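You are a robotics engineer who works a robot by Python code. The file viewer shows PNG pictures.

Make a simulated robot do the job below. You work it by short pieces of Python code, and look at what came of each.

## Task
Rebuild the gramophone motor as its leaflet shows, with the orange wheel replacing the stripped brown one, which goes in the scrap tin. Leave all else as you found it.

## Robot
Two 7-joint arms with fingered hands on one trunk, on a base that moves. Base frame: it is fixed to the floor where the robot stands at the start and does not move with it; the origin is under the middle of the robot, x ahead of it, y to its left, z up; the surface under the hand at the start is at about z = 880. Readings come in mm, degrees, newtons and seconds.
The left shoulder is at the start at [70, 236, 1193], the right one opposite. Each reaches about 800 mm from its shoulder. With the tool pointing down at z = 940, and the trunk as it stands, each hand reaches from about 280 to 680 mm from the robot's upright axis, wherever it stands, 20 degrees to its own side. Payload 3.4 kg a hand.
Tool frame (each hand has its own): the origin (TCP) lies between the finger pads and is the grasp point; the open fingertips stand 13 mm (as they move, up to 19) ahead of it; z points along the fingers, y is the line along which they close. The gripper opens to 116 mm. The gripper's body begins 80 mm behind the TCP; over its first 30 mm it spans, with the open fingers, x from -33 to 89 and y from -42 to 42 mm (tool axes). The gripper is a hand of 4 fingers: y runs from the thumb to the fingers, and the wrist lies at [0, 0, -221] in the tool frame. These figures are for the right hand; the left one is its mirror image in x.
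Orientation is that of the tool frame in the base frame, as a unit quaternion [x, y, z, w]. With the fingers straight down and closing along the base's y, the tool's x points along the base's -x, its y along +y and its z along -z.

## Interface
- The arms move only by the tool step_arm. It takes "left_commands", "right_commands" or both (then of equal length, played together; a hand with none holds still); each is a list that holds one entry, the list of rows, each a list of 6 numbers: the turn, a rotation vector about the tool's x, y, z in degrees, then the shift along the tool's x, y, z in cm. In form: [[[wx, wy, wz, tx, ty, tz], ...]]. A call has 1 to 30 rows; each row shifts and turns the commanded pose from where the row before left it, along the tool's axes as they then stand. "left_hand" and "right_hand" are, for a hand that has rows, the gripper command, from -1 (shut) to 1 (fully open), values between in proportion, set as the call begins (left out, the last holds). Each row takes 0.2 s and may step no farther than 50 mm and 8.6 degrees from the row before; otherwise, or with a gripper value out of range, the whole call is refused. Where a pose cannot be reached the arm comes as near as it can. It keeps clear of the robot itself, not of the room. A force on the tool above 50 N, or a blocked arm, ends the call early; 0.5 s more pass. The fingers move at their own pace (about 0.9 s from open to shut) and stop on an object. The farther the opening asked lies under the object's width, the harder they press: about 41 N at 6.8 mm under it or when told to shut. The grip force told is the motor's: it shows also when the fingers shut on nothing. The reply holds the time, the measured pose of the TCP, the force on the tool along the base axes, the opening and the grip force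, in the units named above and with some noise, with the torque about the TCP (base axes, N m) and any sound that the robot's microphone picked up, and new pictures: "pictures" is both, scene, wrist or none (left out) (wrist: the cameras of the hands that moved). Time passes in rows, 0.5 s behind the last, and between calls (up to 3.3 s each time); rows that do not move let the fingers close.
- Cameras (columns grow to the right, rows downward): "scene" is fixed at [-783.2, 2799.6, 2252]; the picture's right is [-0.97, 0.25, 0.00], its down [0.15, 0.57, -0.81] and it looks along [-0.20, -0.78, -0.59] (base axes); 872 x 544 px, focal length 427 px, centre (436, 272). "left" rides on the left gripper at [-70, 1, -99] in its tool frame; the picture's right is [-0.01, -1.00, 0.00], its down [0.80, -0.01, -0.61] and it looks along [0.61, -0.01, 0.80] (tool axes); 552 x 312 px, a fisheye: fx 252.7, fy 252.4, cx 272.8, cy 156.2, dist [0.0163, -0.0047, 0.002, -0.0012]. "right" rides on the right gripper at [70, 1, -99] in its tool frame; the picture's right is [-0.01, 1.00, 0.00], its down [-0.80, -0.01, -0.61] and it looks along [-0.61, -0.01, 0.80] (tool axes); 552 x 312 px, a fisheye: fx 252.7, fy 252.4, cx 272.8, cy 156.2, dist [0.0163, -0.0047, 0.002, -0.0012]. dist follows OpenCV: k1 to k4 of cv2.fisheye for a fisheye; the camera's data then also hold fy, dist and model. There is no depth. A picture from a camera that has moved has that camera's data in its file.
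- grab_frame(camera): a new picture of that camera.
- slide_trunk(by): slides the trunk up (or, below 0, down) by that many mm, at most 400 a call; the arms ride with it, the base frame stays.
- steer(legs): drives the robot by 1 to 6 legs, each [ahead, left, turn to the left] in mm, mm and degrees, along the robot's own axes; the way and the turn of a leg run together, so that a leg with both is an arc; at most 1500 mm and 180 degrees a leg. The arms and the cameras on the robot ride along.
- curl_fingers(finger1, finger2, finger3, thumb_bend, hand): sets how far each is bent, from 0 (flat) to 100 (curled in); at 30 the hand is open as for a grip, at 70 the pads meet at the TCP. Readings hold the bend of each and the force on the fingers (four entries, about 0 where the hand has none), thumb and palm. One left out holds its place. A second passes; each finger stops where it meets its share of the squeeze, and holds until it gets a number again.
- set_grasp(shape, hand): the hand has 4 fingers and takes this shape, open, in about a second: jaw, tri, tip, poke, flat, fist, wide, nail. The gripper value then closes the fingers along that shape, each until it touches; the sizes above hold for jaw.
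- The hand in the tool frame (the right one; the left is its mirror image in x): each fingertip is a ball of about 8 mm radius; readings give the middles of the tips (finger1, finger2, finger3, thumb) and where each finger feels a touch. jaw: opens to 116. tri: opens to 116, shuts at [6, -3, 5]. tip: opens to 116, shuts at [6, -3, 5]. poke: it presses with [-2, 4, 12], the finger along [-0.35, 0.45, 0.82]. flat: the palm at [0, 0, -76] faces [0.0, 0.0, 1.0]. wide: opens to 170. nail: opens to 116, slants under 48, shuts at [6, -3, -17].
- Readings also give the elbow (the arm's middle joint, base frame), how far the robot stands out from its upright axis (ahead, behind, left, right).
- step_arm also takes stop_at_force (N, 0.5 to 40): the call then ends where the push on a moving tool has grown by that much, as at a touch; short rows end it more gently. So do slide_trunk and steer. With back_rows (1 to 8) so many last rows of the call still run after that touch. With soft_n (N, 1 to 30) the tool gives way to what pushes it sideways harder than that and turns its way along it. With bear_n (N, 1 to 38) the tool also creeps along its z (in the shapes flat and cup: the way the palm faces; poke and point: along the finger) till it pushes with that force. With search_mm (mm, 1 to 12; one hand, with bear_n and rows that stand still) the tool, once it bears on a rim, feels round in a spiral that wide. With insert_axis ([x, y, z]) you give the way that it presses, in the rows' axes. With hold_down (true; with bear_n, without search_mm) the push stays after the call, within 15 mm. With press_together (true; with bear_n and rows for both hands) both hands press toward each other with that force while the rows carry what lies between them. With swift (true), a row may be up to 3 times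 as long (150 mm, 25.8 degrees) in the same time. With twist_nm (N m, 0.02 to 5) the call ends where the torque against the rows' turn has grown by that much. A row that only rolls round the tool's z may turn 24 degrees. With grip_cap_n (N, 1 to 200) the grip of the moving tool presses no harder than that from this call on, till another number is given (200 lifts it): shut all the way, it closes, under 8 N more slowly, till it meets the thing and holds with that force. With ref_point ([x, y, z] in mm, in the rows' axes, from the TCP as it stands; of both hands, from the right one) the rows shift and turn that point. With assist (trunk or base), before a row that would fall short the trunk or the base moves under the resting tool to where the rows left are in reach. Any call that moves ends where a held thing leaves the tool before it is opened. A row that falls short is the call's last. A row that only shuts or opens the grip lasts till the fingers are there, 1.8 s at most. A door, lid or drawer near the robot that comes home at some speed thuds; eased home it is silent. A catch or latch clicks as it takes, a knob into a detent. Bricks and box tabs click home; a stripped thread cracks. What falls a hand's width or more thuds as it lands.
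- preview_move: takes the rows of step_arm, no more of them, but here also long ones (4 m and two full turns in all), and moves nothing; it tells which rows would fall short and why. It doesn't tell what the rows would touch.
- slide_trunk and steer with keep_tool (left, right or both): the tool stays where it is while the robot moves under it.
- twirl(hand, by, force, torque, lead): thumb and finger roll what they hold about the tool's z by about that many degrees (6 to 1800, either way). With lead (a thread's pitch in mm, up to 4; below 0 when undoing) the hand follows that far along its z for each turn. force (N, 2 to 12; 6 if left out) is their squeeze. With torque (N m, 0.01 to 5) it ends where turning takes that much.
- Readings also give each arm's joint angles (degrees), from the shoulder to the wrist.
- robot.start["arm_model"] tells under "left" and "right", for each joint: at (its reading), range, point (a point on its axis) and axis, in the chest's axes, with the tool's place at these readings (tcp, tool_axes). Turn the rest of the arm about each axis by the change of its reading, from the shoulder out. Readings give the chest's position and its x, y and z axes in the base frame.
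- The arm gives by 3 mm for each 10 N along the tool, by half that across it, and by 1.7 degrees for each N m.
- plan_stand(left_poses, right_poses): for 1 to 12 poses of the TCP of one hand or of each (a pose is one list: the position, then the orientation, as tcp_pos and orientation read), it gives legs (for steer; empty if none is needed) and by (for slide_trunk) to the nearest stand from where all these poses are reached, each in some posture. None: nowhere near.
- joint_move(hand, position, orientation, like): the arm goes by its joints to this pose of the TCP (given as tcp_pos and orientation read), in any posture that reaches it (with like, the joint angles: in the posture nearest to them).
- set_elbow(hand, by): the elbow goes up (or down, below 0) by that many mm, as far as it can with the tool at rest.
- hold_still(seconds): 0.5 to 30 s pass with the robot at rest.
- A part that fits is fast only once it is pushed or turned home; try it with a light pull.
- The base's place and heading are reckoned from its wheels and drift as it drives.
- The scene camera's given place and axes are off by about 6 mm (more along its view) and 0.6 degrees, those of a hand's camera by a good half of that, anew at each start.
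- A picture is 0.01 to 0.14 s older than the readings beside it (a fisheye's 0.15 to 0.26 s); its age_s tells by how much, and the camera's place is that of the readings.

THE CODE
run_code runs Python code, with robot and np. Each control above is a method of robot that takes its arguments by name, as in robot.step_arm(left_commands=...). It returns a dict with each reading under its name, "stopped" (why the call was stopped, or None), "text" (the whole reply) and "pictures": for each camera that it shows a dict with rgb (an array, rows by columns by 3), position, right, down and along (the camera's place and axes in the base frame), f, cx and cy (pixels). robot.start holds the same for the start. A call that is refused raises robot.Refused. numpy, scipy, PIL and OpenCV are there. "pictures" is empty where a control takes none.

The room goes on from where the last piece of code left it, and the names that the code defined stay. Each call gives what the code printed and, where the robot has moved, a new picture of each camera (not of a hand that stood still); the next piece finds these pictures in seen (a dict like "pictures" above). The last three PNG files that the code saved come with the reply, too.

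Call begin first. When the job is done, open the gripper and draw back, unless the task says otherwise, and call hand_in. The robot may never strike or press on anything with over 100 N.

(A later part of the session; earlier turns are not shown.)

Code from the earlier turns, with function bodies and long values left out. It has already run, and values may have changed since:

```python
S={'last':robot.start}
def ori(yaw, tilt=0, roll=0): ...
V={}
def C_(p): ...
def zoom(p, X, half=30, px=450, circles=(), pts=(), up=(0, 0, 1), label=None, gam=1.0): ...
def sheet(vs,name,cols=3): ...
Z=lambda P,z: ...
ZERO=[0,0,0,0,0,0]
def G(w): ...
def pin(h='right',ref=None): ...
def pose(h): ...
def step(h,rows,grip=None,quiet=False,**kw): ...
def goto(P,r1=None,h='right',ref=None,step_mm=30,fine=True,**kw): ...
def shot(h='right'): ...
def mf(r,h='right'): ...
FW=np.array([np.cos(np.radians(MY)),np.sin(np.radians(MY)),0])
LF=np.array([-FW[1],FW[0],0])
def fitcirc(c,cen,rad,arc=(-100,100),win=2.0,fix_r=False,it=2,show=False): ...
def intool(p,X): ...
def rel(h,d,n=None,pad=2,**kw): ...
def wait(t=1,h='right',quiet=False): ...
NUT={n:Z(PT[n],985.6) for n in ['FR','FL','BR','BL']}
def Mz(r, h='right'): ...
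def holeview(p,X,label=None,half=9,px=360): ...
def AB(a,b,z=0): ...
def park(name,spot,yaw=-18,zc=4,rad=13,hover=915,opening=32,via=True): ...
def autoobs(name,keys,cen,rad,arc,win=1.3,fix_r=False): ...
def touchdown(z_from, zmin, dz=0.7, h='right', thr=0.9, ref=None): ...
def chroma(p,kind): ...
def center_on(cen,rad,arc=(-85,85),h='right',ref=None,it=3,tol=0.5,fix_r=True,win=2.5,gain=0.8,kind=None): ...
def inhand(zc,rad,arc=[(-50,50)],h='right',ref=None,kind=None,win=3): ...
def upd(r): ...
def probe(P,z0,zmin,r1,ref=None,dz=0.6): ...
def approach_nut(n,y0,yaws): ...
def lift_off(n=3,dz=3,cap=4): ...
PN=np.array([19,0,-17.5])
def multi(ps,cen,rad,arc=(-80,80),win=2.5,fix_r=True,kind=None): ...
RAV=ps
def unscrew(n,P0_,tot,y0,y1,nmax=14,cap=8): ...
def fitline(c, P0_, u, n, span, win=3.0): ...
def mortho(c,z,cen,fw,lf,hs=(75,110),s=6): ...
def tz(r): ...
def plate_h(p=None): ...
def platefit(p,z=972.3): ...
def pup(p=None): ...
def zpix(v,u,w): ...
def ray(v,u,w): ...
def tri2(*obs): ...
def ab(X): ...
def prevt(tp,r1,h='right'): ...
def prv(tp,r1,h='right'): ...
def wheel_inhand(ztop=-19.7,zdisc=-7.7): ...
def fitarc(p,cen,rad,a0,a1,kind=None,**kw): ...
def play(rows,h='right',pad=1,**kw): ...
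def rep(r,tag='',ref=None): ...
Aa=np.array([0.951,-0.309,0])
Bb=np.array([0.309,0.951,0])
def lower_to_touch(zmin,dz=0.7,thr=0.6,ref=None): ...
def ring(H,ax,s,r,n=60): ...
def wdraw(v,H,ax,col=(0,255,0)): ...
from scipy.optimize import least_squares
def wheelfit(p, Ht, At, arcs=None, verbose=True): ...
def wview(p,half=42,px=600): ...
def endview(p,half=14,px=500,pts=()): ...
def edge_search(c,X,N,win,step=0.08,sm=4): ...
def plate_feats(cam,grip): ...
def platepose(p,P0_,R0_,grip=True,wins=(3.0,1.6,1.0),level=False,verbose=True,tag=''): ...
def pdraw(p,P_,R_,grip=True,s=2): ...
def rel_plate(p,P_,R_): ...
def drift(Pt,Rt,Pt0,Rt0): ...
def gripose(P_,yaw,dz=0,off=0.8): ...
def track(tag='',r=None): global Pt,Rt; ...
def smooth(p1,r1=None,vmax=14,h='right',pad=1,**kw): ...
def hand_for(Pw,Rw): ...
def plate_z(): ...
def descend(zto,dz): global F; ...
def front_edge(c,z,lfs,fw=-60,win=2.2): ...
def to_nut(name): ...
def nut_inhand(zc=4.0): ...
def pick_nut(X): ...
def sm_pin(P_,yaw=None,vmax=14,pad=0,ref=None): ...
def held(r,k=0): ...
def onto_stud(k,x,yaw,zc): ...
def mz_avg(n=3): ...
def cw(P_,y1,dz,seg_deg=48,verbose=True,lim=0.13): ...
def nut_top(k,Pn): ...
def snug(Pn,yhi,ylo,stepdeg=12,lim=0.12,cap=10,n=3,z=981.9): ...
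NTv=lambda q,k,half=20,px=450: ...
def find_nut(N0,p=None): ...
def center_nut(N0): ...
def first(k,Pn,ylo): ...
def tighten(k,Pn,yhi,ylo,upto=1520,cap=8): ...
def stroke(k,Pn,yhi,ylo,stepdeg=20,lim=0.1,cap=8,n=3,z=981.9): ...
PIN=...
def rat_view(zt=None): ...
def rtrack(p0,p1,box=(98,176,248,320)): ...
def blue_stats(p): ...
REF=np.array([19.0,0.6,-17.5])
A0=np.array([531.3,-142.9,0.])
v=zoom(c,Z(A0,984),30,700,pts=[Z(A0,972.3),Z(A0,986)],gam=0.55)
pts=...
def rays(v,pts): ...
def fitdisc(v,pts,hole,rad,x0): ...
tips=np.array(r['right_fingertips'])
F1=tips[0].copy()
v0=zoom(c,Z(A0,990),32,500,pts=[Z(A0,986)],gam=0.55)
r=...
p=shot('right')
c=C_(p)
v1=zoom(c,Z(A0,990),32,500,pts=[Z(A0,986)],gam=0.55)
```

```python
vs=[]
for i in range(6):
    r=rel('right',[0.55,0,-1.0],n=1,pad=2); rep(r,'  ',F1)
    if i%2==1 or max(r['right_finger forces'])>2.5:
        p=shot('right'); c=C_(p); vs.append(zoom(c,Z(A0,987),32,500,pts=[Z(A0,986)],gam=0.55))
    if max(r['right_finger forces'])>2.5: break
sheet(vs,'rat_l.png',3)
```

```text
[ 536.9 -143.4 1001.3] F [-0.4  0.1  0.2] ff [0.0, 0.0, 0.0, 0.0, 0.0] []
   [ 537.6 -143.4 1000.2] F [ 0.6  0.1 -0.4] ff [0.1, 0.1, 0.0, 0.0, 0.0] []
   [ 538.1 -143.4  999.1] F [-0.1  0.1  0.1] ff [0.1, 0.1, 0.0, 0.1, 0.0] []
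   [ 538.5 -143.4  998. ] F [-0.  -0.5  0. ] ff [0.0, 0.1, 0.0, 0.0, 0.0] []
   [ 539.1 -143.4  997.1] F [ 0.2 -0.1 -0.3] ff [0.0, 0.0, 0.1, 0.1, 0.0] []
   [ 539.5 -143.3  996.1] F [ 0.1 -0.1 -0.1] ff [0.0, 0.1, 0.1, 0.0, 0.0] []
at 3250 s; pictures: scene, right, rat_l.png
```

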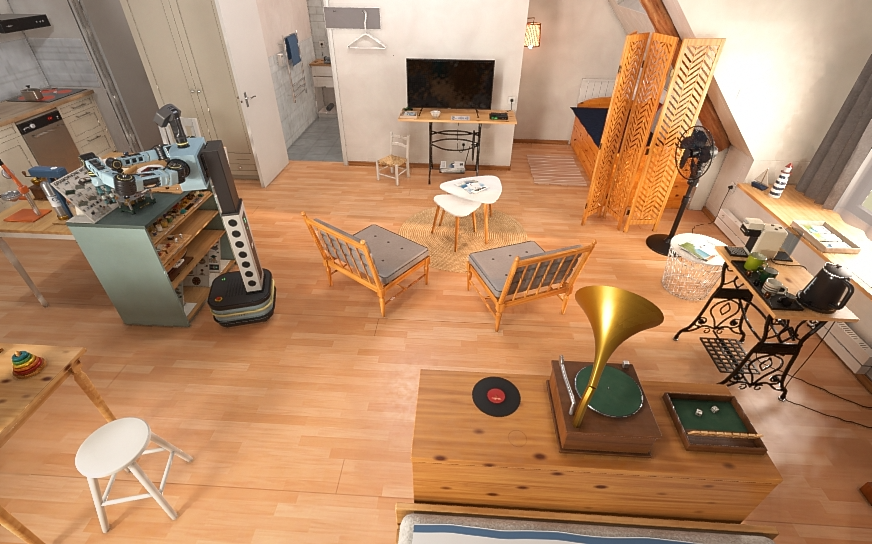

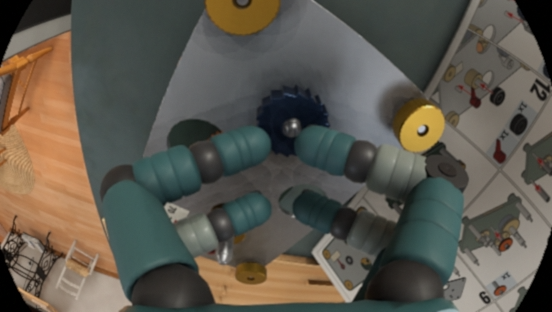

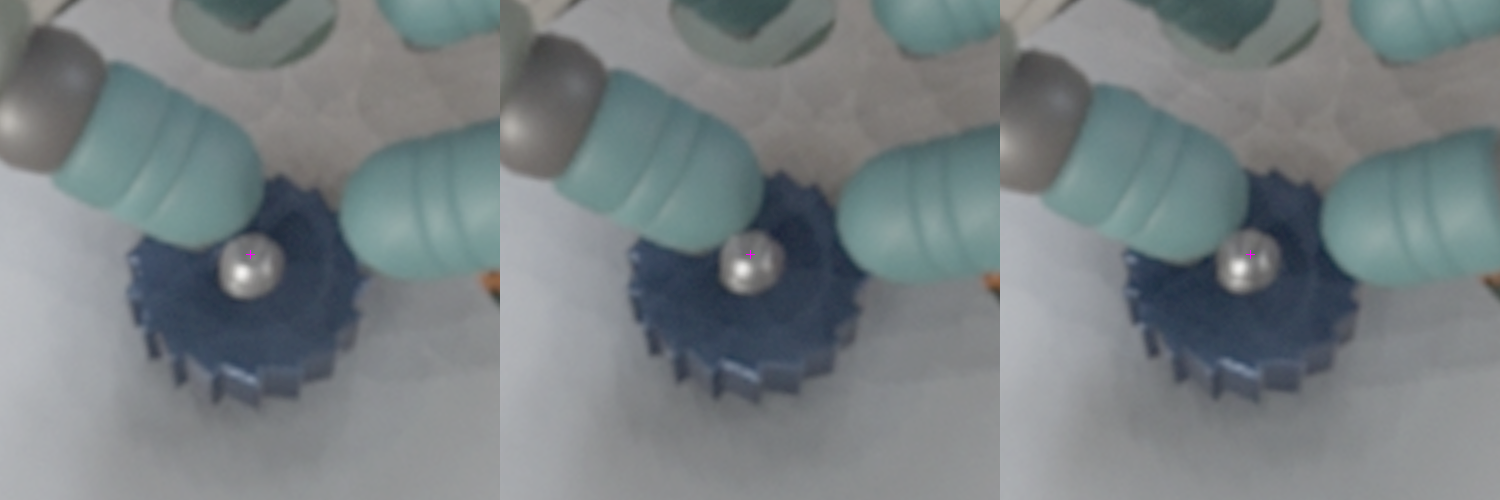

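```python
r=goto([531.3,-143.0,996],ori(-90),ref=PN,step_mm=3,pad=2)
p=shot('right'); c=C_(p); v0=zoom(c,Z(A0,982),32,500,pts=[Z(A0,986)],gam=0.55); st0=blue_stats(p)
touchdown(996,988,dz=0.6,thr=0.9,ref=PN)
for i in range(12):
    r=rel('right',[0,0,-0.7],n=1,pad=2); rep(r,'  ',PN)
    if mf(r)[2]>13: break
p=shot('right'); c=C_(p); v1=zoom(c,Z(A0,982),32,500,pts=[Z(A0,986)],gam=0.55); sheet([v0,v1],'rat_m.png',2); print(r['right_fingertips'])
```

```text
  touch at [ 531.8 -143.5  990.3] [0.5 0.2 0.8] [0.1, 0.0, 0.0, 0.1, 0.7, 0.0] [None, None, None, [18.7, -9.8, -9.2]]
   ! heard: snap
   [ 531.8 -143.5  989.6] F [-0.8 -0.8  4.2] ff [1.8, 0.1, 0.0, 0.1, 3.3] [[15.7, 10.3, -8.5], [18.5, -9.9, -8.6]]
   [ 531.8 -143.5  988.9] F [-1.  -1.8  5.6] ff [1.4, 0.0, 0.0, 0.0, 3.9] [[15.4, 10.0, -8.6], [18.3, -10.1, -8.8]]
   [ 531.8 -143.5  988.2] F [-0.9 -1.7  7.1] ff [2.8, 0.0, 0.0, 0.1, 4.3] [[16.0, 10.1, -8.1], [21.6, -10.4, -7.7]]
   [ 531.8 -143.5  987.5] F [-0.3 -2.3  8.5] ff [3.0, 0.1, 0.0, 0.1, 5.2] [[16.1, 9.3, -9.4], [21.0, -11.0, -7.5]]
   [ 531.8 -143.5  986.8] F [-0.  -1.9 10.4] ff [3.7, 0.0, 0.0, 0.0, 6.9] [[15.9, 10.0, -9.6], [14.0, -10.0, -8.8]]
   [ 531.8 -143.5  986.1] F [-1.8 -1.6 12.4] ff [3.7, 0.0, 0.0, 0.0, 8.7] [[16.4, 9.8, -8.1], [14.4, -10.1, -9.3]]
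   [ 531.8 -143.5  985.4] F [-1.8 -2.  13.1] ff [2.9, 0.0, 0.0, 0.0, 10.7] [[15.5, 10.0, -8.7], [13.3, -9.9, -8.8]]
[[18.6, 12.9, -17.7], [-18.1, 13.2, -17.1], [-18.7, -13.4, -18.2], [17.7, -13.4, -17.7]]
at 3265 s; pictures: scene, right, rat_m.png
```

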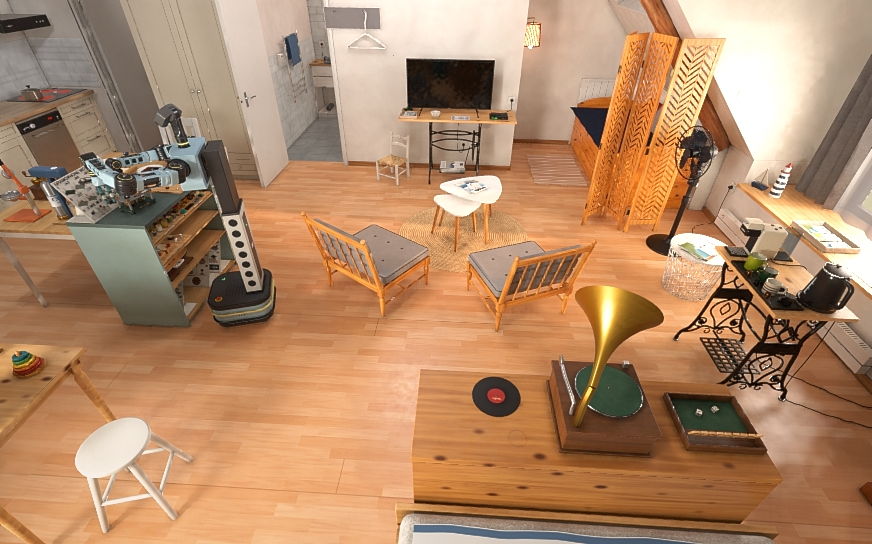

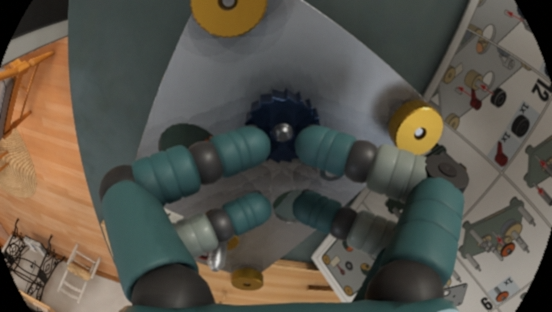

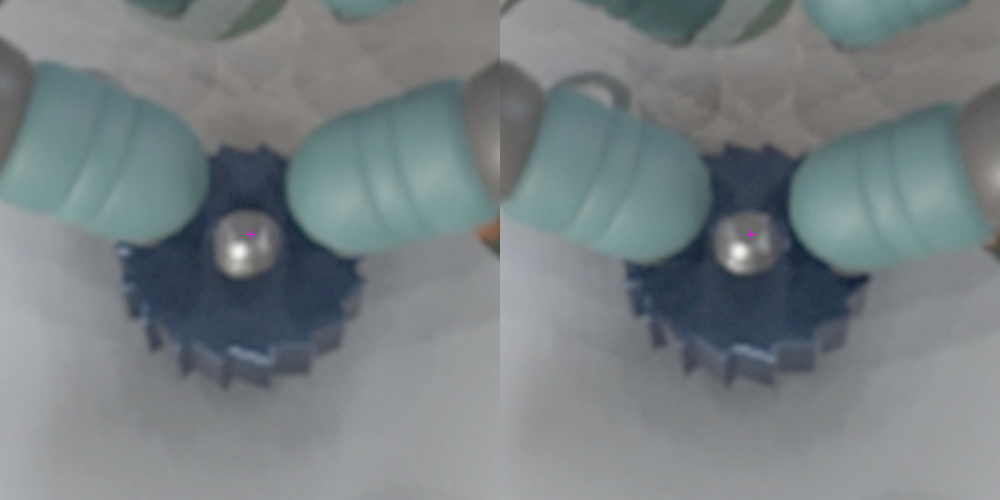

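```python
r=rel('right',[0,0,6],n=3,pad=1); r=goto([531.3,-143.0,1035],ori(-90),ref=PN,step_mm=12,pad=1)
r=upd(robot.set_grasp(shape='tip',hand='right'))
ims=[];ims0=[]; RAV2=[]
for a in RAV:
    M=a['rot'].as_matrix(); yw=np.degrees(np.arctan2(-M[1,0],-M[0,0])); print(yw,a['tcp'])
    sm_pin(a['tcp']+a['rot'].apply(PIN)+[0,0,12],yw,pad=2); p=shot('right'); RAV2.append(p)
    ims0.append(mortho(C_(a),978,[540,-148],FW,LF,hs=(40,40),s=6)); ims.append(mortho(C_(p),978,[540,-148],FW,LF,hs=(40,40),s=6))
sheet(ims0+ims,'rat_n.png',3)
```

```text
-60.06088826989365 [ 542.  -160.8 1013.8]
29.659467846135765 [ 549.2 -134.5 1012.2]
119.75440229764041 [ 522.4 -126.4 1011.7]
at 3282 s; pictures: scene, right, rat_n.png
```

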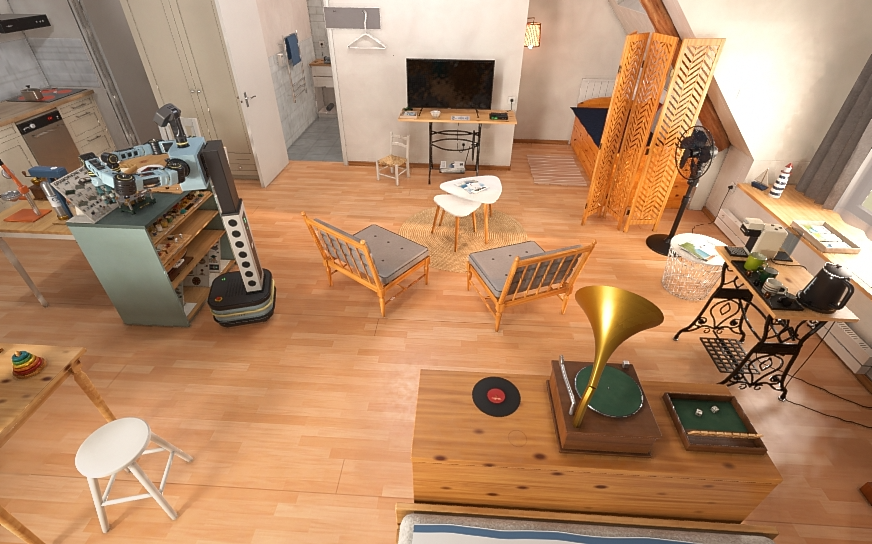

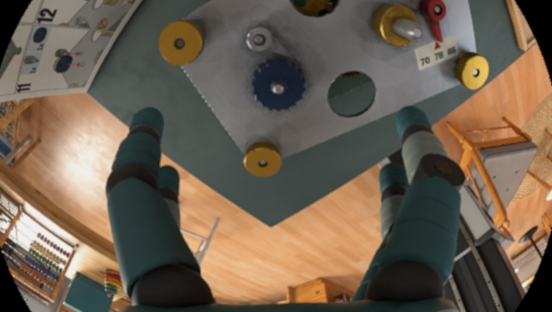

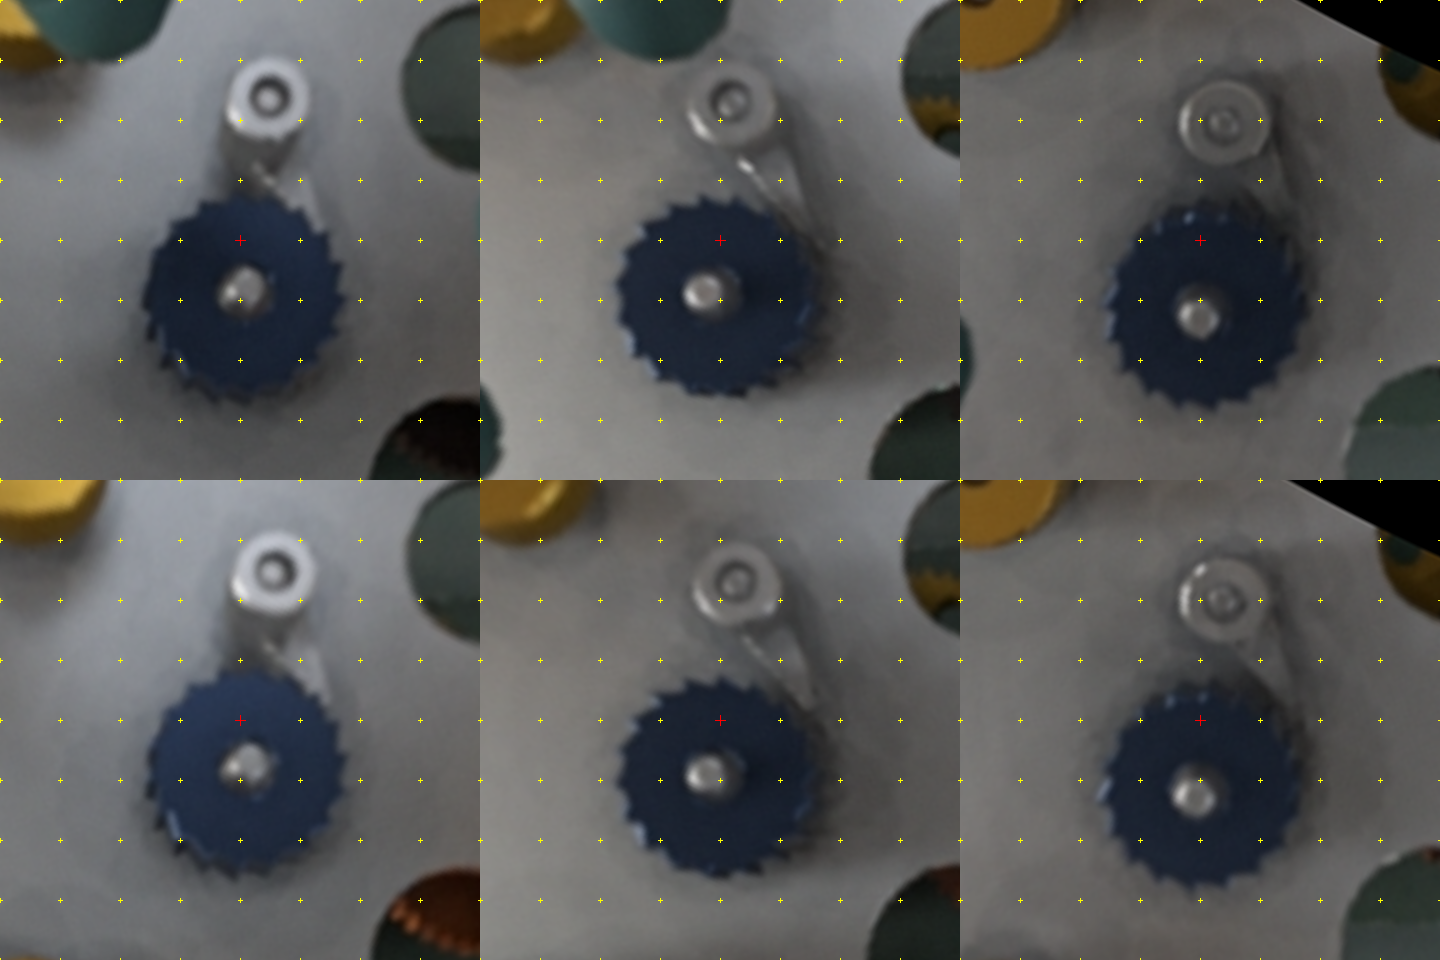

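```python
SP=np.array([494.6,-213.2,1007.])
SPV=[]; vs=[]
for yw in (100,10,-80):
    sm_pin(Z(SP,1040),yw,pad=2); p=shot('right'); SPV.append(p); c=C_(p)
    Xb,rb,e=fitcirc(chroma(c,'gold'),Z(SP,988),14,[(-100,-35),(35,100)],win=2.5); print(yw,Xb,rb,e)
    vs.append(zoom(c,Z(SP,997),26,500,circles=[(Z(SP,988),rb),(Z(SP,988),5.8),(Z(SP,1001),5.8)],pts=[SP],gam=0.8))
sheet(vs,'sp_a.png',3)
```

```text
100 [ 494.3 -213.2  988. ] 11.47 0.11
10 [ 494.2 -213.5  988. ] 11.59 0.06
-80 [ 493.9 -212.9  988. ] 11.99 0.08
at 3295 s; pictures: scene, right, sp_a.png
```

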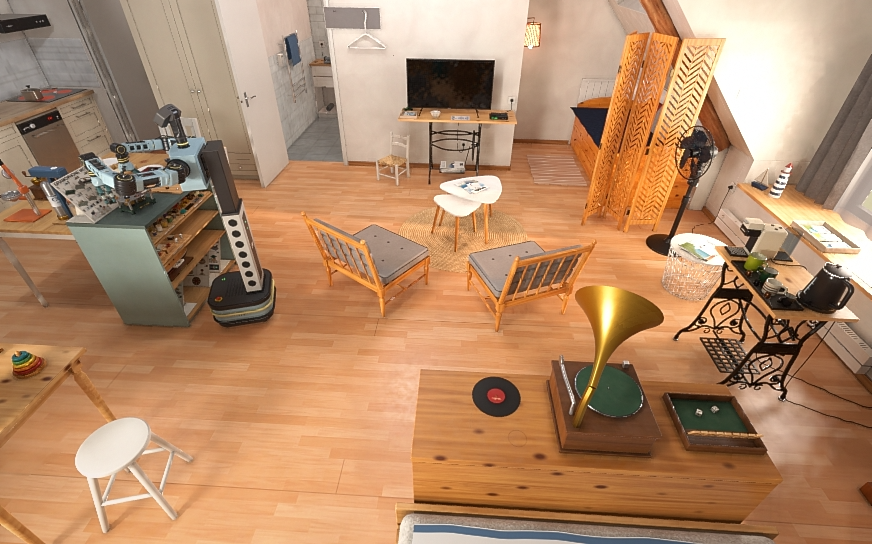

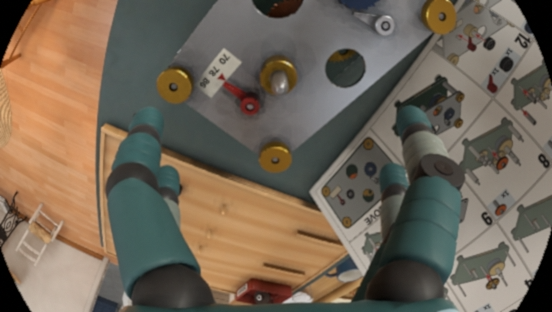

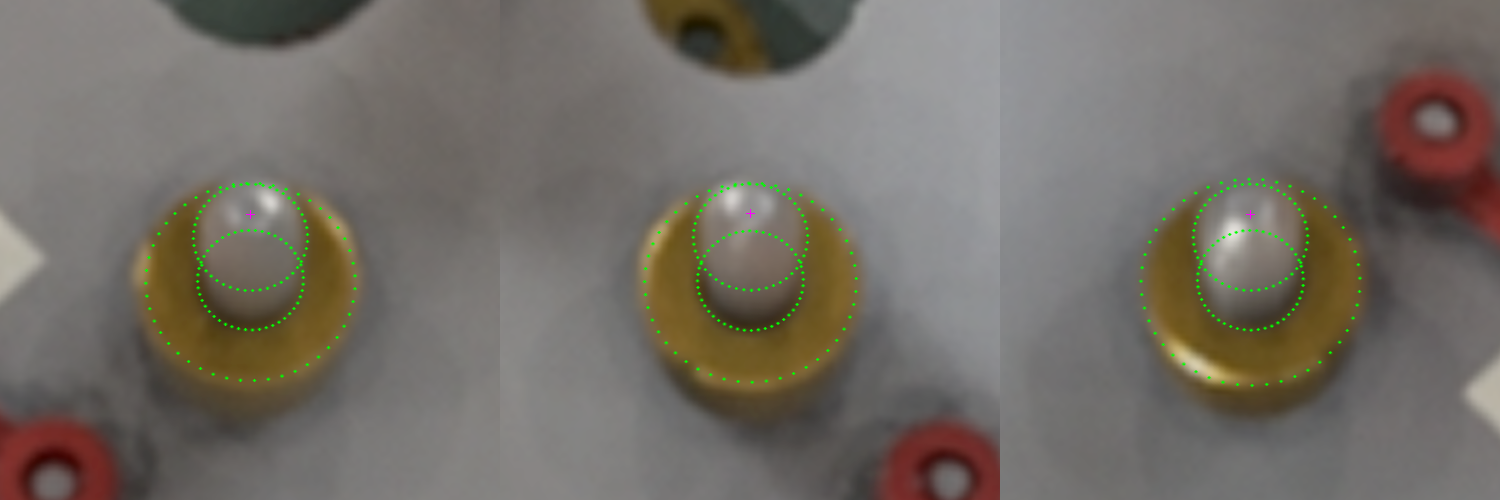

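```python
CO=np.array([381.,-430.,900.5])
sm_pin([420,-340,1035],-18,vmax=20)
step('right',[ZERO]*5,grip=G(31),grip_cap_n=5,quiet=True)
sm_pin(Z(CO,960),-18,vmax=20)
goto(Z(CO,922),ori(-18),step_mm=10,pad=2)
p=shot('right'); c=C_(p)
X,rr,e=fitcirc(c,CO,12,(-85,85),win=3); print(X,rr,e)
sheet([zoom(c,X,24,600,[(X,rr)],gam=0.5), zoom(c,X,80,600,gam=0.8)],'co_a.png',2)
```

```text
[ 382.1 -428.8  900.5] 11.96 0.05
at 3305 s; pictures: scene, right, co_a.png
```

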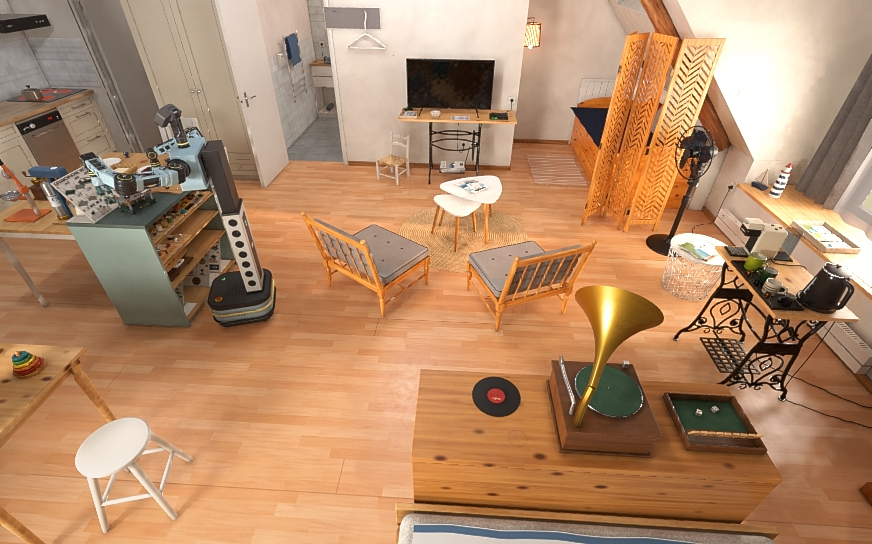

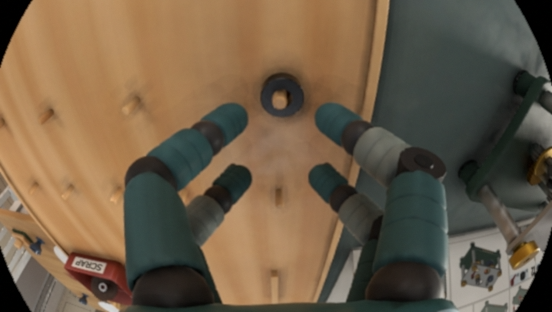

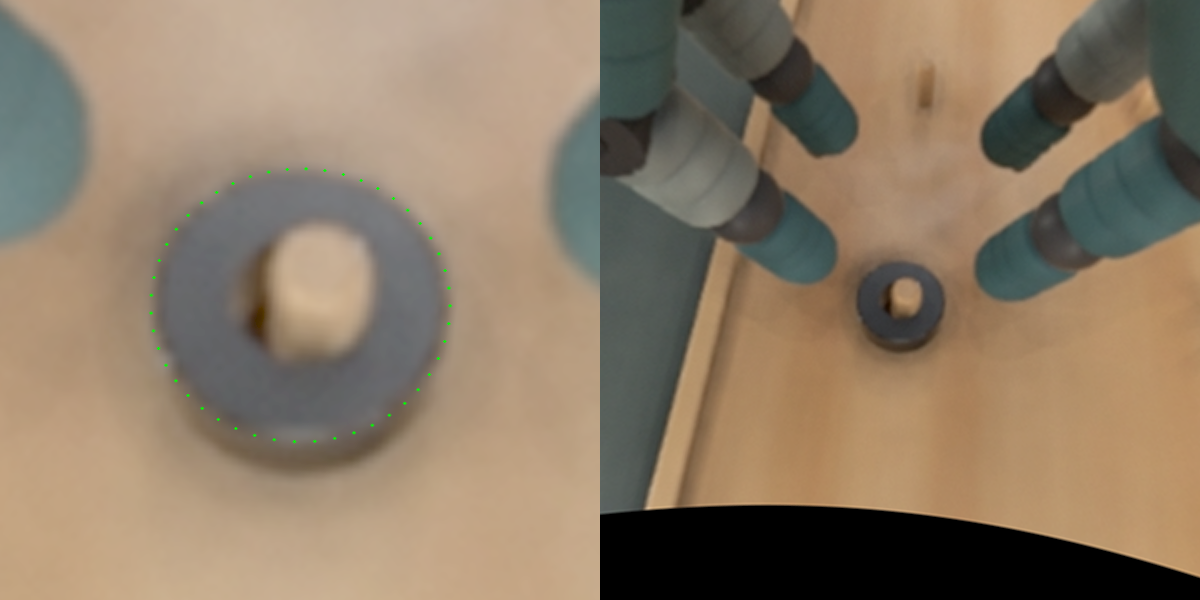

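```python
def co_view(zt):
    p=shot('right'); c=C_(p); L=S['last']; tips=np.array(L['right_fingertips'])
    X0=p['tcp']+p['rot'].apply([19,0,zt])
    X,rr,e=fitcirc(c,X0,12,[(-45,45)],win=2.5,fix_r=True)
    print('  rim in tool',np.round(intool(p,X),2).tolist(),e,'tips',tips[[0,3]].tolist(),'ff',L['right_finger forces'][:5],'F',mf(L),[t for t in L.get('right_touch',[]) if t])
    return p,zoom(c,X0,24,450,[(X,12)],gam=0.6),intool(p,X)
goto(Z(X,914),ori(-18),pad=2)
p,X=center_on(X,12,arc=(-85,85),win=2.5)
CO=X.copy()
goto(Z(CO,901),ori(-18),step_mm=5,pad=2)
touchdown(901,894,dz=0.6,thr=0.8)
r=rel('right',[0,0,-0.4],n=1,pad=2); rep(r,'press')
ZT=5-(900-pin()[2]); p,v0,x=co_view(ZT)
sheet([v0],'co_b.png',1); print(ZT)
```

```text
seen at [ 381.7 -428.8  900.5] r 12.0 fit 0.06 off [0.44, -0.3, 0.0] pinch z 913.4
  seen at [ 381.7 -429.   900.5] r 12.0 fit 0.06 off [-0.7, 0.36, 0.0] pinch z 913.7
  seen at [ 382.2 -429.2  900.5] r 12.0 fit 0.05 off [-0.21, -0.45, 0.0] pinch z 913.6
  touch at [ 383.  -429.1  898.2] [-0.3 -0.1  0.7] [0.1, 0.1, 0.0, 0.0, 0.5, 0.1] [None, None, None, [20.8, -25.6, 14.2]]
press [ 383.  -429.1  897.8] F [-0.2  0.4  0.3] ff [0.0, 0.0, 0.1, 0.0, 0.4] [[20.9, -25.6, 14.2]]
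  rim in tool [19.63, -0.14, 2.8] 0.04 tips [[19.1, 23.7, 5.0], [18.7, -24.3, 5.5]] ff [0.1, 0.0, 0.1, 0.0, 0.0] F [-0.4  0.5  0.6] []
2.801851573323461
at 3314 s; pictures: scene, right, co_b.png
```

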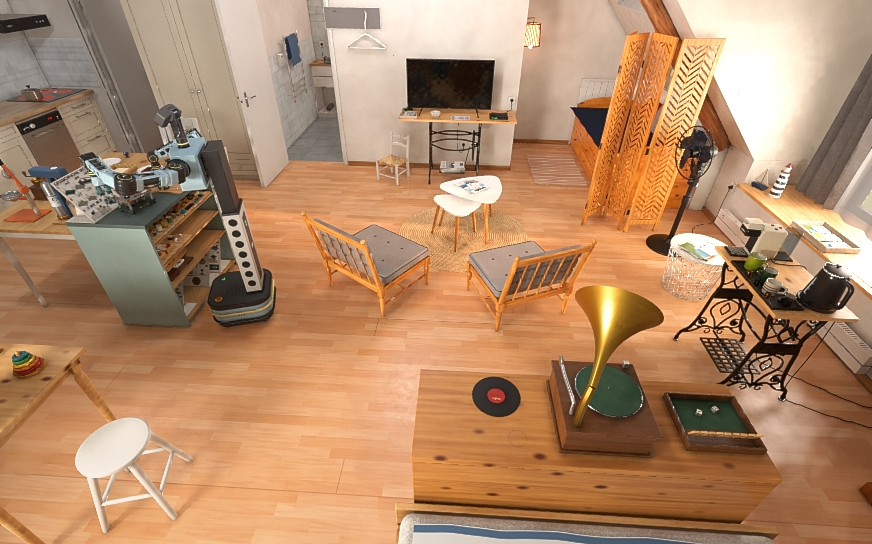

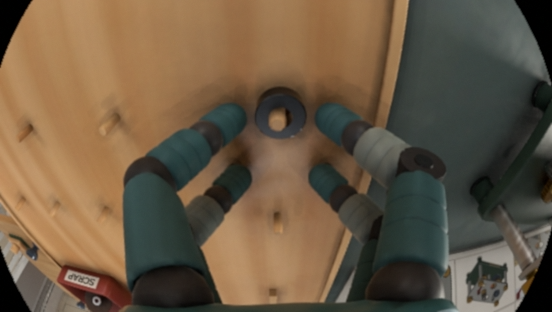

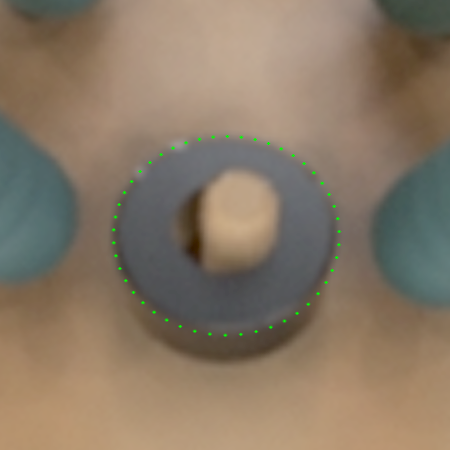

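```python
r=rel('right',[-0.75,0.25,-0.6],n=1,pad=2); rep(r,'low')
ZT=5-(900-pin()[2]); p,v0,x=co_view(ZT)
r=step('right',[ZERO]*8,grip=-1,grip_cap_n=5,quiet=True); rep(r,'shut')
p,v1,x=co_view(ZT)
r=rel('right',[0,0,3],n=4,pad=2); rep(r,'lift'); p,v2,x=co_view(ZT)
r=rel('right',[0,0,3],n=4,pad=2); rep(r,'lift'); p,v3,x=co_view(ZT)
sheet([v0,v1,v2,v3],'co_c.png',4)
```

```text
low [ 382.2 -428.8  897.2] F [ 0.5 -0.6  2.2] ff [0.1, 0.0, 0.1, 0.0, 2.4] [[19.7, -26.1, 13.8]]
  rim in tool [19.11, -0.36, 2.2] 0.04 tips [[18.6, 23.1, 4.8], [17.5, -24.1, 5.0]] ff [0.0, 0.0, 0.0, 0.1, 2.5] F [ 0.6 -0.7  2.7] [[20.5, -27.1, 13.8]]
shut [ 382.2 -428.8  897.2] F [-0.2 -0.8  2.6] ff [5.4, 0.0, 0.0, 0.0, 4.3] [[19.1, 13.4, 6.5], [18.0, -12.7, 5.1]]
  rim in tool [18.64, -0.19, 2.2] 0.04 tips [[19.4, 16.6, 3.5], [17.8, -18.2, 4.3]] ff [5.4, 0.0, 0.1, 0.1, 4.3] F [-0.1 -0.   1.2] [[19.4, 13.4, 6.5], [17.5, -12.6, 4.0]]
lift [ 382.1 -428.7  900.1] F [-0.3 -0.2 -0.7] ff [4.0, 0.1, 0.0, 0.0, 4.4] [[19.3, 11.4, 4.3], [17.7, -11.4, 4.0]]
  rim in tool [18.47, -0.2, 2.2] 0.07 tips [[19.4, 16.6, 3.5], [17.8, -18.2, 4.3]] ff [4.0, 0.0, 0.0, 0.0, 4.5] F [-0.3 -0.2 -0.3] [[18.6, 11.4, 3.7], [18.5, -12.1, 3.9]]
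lift [ 382.2 -428.7  902.8] F [-0.4 -0.3 -0.3] ff [4.0, 0.1, 0.1, 0.0, 4.4] [[18.7, 10.9, 4.3], [18.3, -12.6, 4.0]]
  rim in tool [18.38, -0.27, 2.2] 0.11 tips [[19.4, 16.6, 3.5], [17.8, -18.2, 4.3]] ff [4.0, 0.1, 0.1, 0.0, 4.5] F [-0.7 -0.3 -0.8] [[18.2, 11.1, 4.2], [18.1, -12.0, 4.5]]
at 3322 s; pictures: scene, right, co_c.png
```

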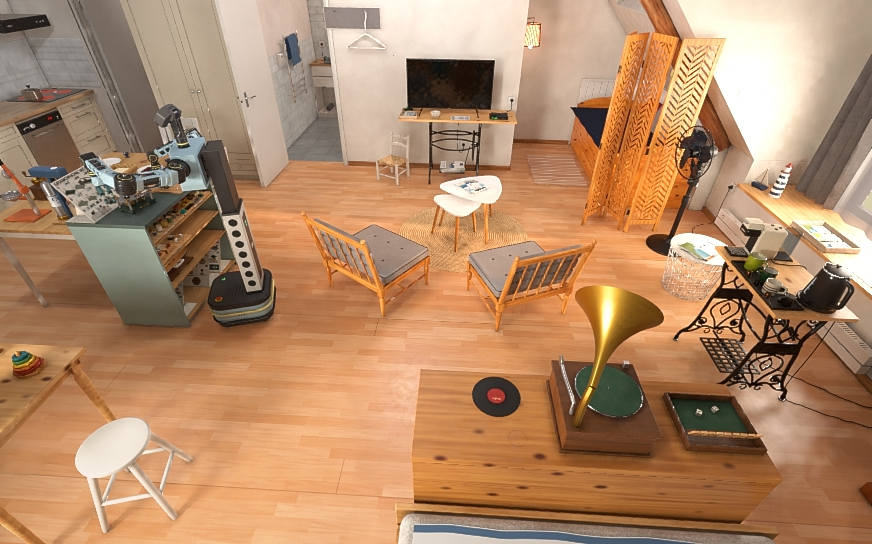

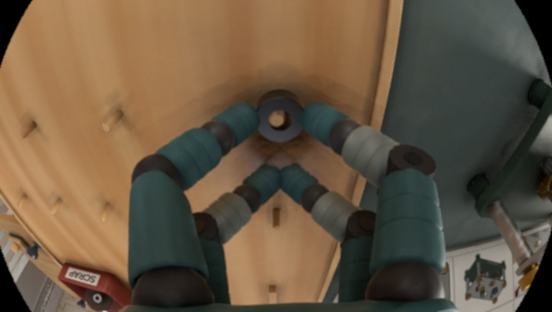

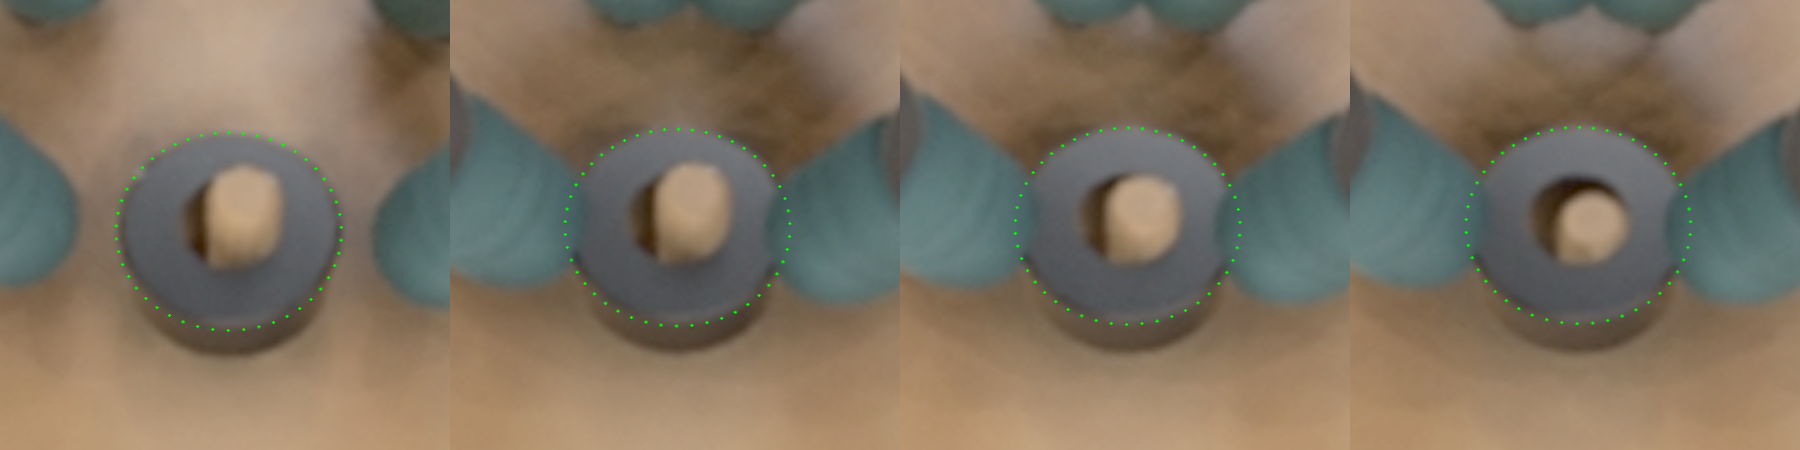

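```python
pA=shot('right')
r=smooth(pose('right')[0]+[0,0,17],vmax=4,pad=2); p,v0,x=co_view(ZT)
r=wait(3,quiet=True); pB,v1,x=co_view(ZT)
print(Aa,Bb,ab(CO),ab(pin()))
cen=Z(CO,0)+45*np.array([Bb[0],Bb[1],0])*np.sign(Bb[1])
fw=np.array([Aa[0],Aa[1],0]); lf=np.array([-Aa[1],Aa[0],0])
cen=Z(CO,0)+45*lf-25*fw
ims=[mortho(C_(q),z,cen,fw,lf,hs=(25,25),s=9) for z in (896,) for q in (pA,pB,RAV2[0])]
sheet([v0,v1]+ims[:2],'co_d.png',4); print(cen,fw,lf)
```

```text
rim in tool [18.51, -0.38, 2.2] 0.05 tips [[19.4, 16.6, 3.5], [17.8, -18.2, 4.3]] ff [4.3, 0.1, 0.0, 0.1, 4.3] F [-0.  -0.1 -0.2] [[19.3, 11.0, 4.2], [17.9, -11.6, 3.7]]
  rim in tool [18.49, -0.28, 2.2] 0.05 tips [[19.4, 16.6, 3.5], [17.8, -18.2, 4.3]] ff [4.2, 0.0, 0.0, 0.1, 4.3] F [ 0.4 -0.1 -0.5] [[18.8, 10.5, 3.7], [19.0, -11.4, 4.2]]
[ 1.  -0.3  0. ] [0.3 1.  0. ] [ 496.1 -290.1] [ 496.  -289.5]
[ 372.3 -378.7    0. ] [ 1.  -0.3  0. ] [0.3 1.  0. ]
at 3328 s; pictures: scene, right, co_d.png
```

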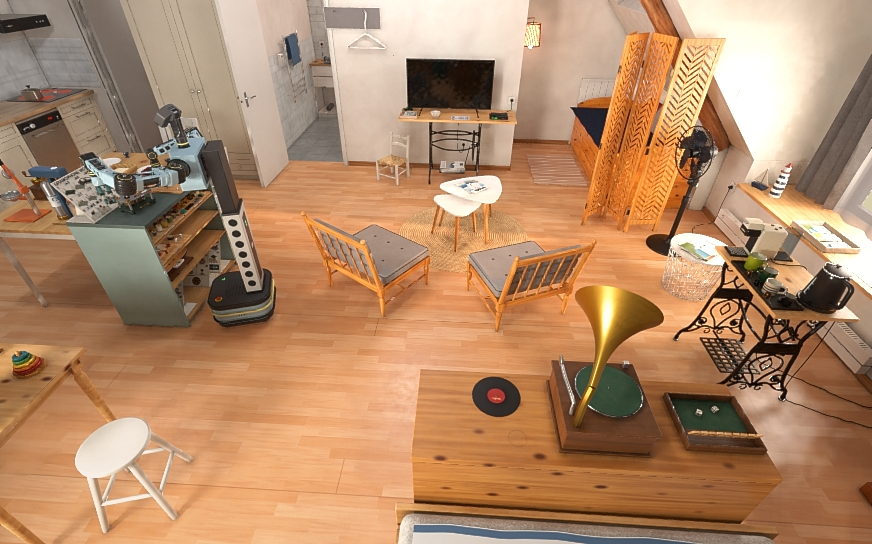

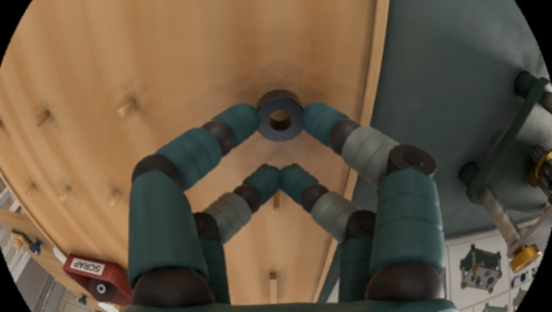

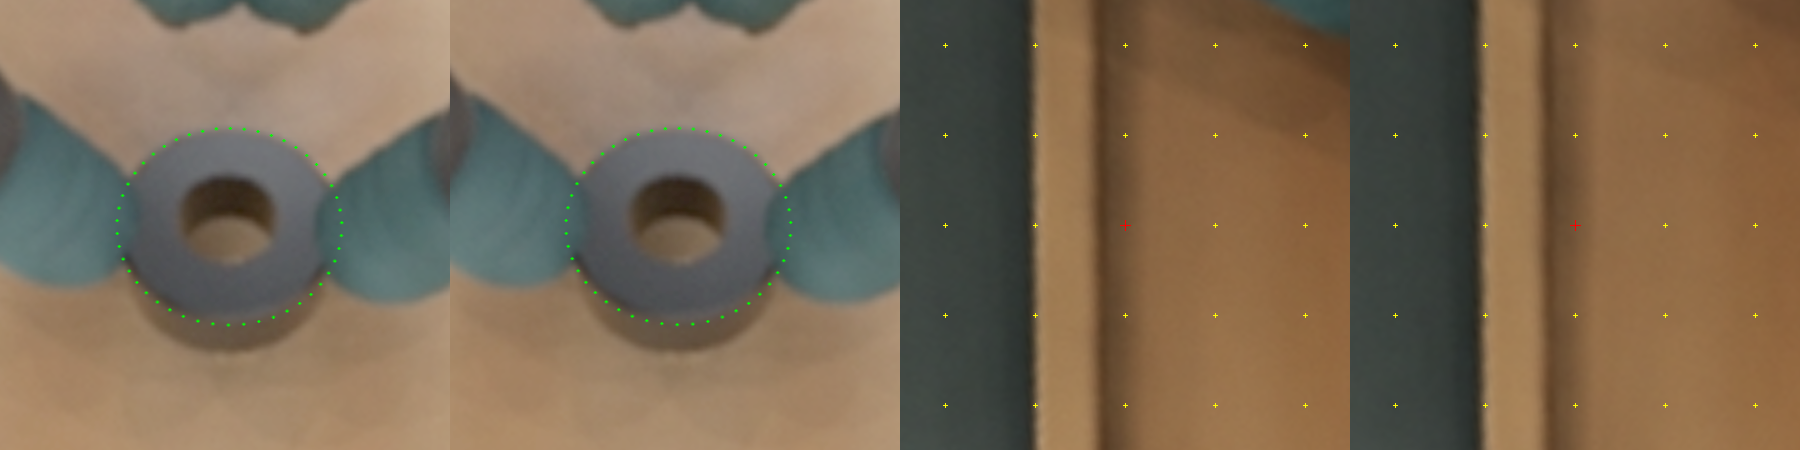

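```python
REF=np.array([18.7,-0.3,5.0])
r=sm_pin([392,-350,945],-35,vmax=10,ref=REF); held(r)
r=sm_pin([405,-285,1004],-55,vmax=10,ref=REF); held(r)
r=sm_pin(Z(NUT['FR'],1002),-65,vmax=8,ref=REF,pad=2); held(r); p,v0,x=co_view(ZT)
ok=lower_to_touch(990,dz=0.8,thr=0.6,ref=REF); p,v1,x=co_view(ZT)
sheet([v0,v1],'co_e.png',2)
```

```text
rim in tool [18.72, -0.27, 2.2] 0.09 tips [[19.4, 16.6, 3.5], [17.8, -18.2, 4.3]] ff [4.2, 0.1, 0.0, 0.0, 4.2] F [-0.6  0.1 -0.3] [[18.5, 11.4, 3.7], [18.2, -12.1, 4.3]]
touch [ 423.4 -230.2  992.2] F [-0.3  0.1  1.1] ff [4.6, 0.1, 0.0, 0.0, 5.0] [[18.9, 11.1, 4.6], [18.3, -10.9, 4.4]]
  rim in tool [18.32, -0.08, 2.2] 0.06 tips [[19.4, 16.6, 3.5], [17.6, -16.3, 3.5]] ff [4.5, 0.1, 0.0, 0.0, 5.0] F [-0.6  0.   1.3] [[18.7, 10.8, 3.7], [18.0, -11.1, 4.2]]
at 3348 s; pictures: scene, right, co_e.png
```

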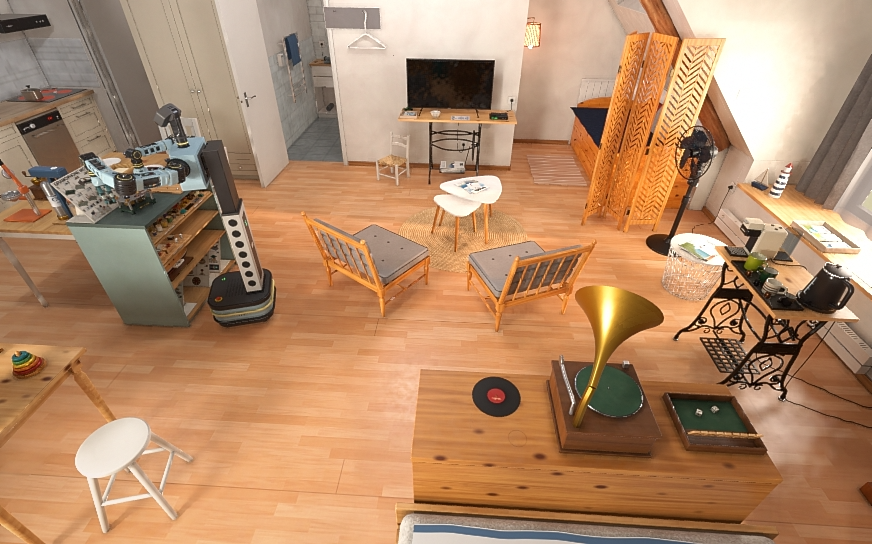

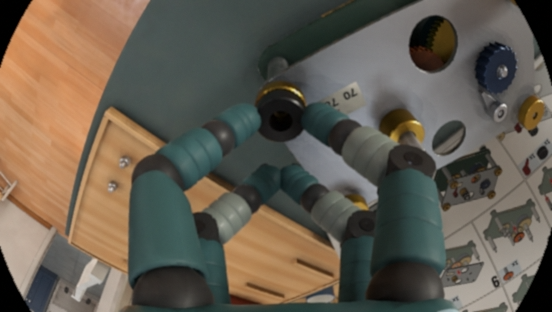

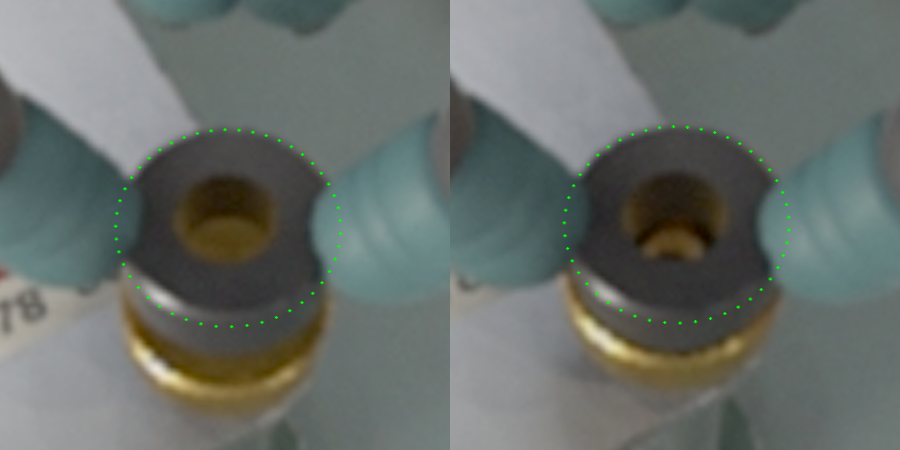

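```python
r=step('right',[ZERO]*5,grip=G(31),quiet=True); rep(r,'open')
r=rel('right',[0,0,-2.8],n=2,pad=2); rep(r,'lower')
ZT=5-(995.6-pin()[2]); p,v0,x=co_view(ZT)
d=p['rot'].apply([x[0]-18.7,x[1]+0.3,0]); print(d)
if np.linalg.norm(d)>0.6: r=rel('right',np.clip(Z(d,0),-1.5,1.5),n=1,pad=2)
r=step('right',[ZERO]*8,grip=-1,grip_cap_n=6,quiet=True); rep(r,'shut'); p,v1,x=co_view(ZT)
r=rel('right',[0,0,4],n=4,pad=2); rep(r,'lift'); p,v2,x=co_view(ZT)
r=smooth(pose('right')[0]+[0,0,8],vmax=4,pad=2); p,v3,x=co_view(ZT)
sheet([v0,v1,v2,v3],'co_f.png',4); print(ZT)
```

```text
open [ 423.5 -229.8  992.2] F [-0.  -0.1  0.4] ff [0.1, 0.1, 0.0, 0.0, 0.0] []
lower [ 423.5 -229.7  989.3] F [-0.2  0.2 -0.1] ff [0.1, 0.0, 0.1, 0.0, 0.0] []
  rim in tool [18.67, -0.12, -1.26] 0.06 tips [[18.5, 24.1, 5.8], [18.3, -23.9, 4.3]] ff [0.0, 0.0, 0.0, 0.0, 0.0] F [0.1 0.  0.4] []
[0.2 0.  0. ]
shut [ 423.5 -229.7  989.3] F [0.  0.  0.1] ff [4.9, 0.0, 0.1, 0.1, 4.4] [[19.8, 11.2, 5.0], [18.4, -10.9, 3.6]]
  rim in tool [18.56, -0.08, -1.26] 0.04 tips [[18.9, 17.4, 4.6], [18.6, -17.0, 3.8]] ff [5.0, 0.0, 0.0, 0.0, 4.6] F [ 0.5  0.2 -0. ] [[19.0, 11.6, 4.0], [18.5, -11.2, 3.8]]
lift [ 423.6 -229.7  993.2] F [-0.1 -0.3  0.1] ff [5.1, 0.0, 0.0, 0.0, 5.1] [[18.9, 11.2, 3.7], [17.7, -11.9, 3.9]]
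  rim in tool [18.48, -0.21, -1.26] 0.05 tips [[18.9, 17.4, 4.6], [18.6, -17.0, 3.8]] ff [5.0, 0.0, 0.0, 0.0, 4.9] F [ 0.1  0.1 -0.1] [[19.0, 11.0, 4.6], [18.2, -12.0, 4.3]]
  rim in tool [18.47, -0.22, -1.26] 0.04 tips [[18.9, 17.4, 4.6], [18.6, -17.0, 3.8]] ff [5.1, 0.0, 0.1, 0.0, 5.1] F [-0.3 -0.3 -0.4] [[18.1, 11.1, 4.4], [18.1, -11.5, 3.7]]
-1.256219263675348
at 3358 s; pictures: scene, right, co_f.png
```

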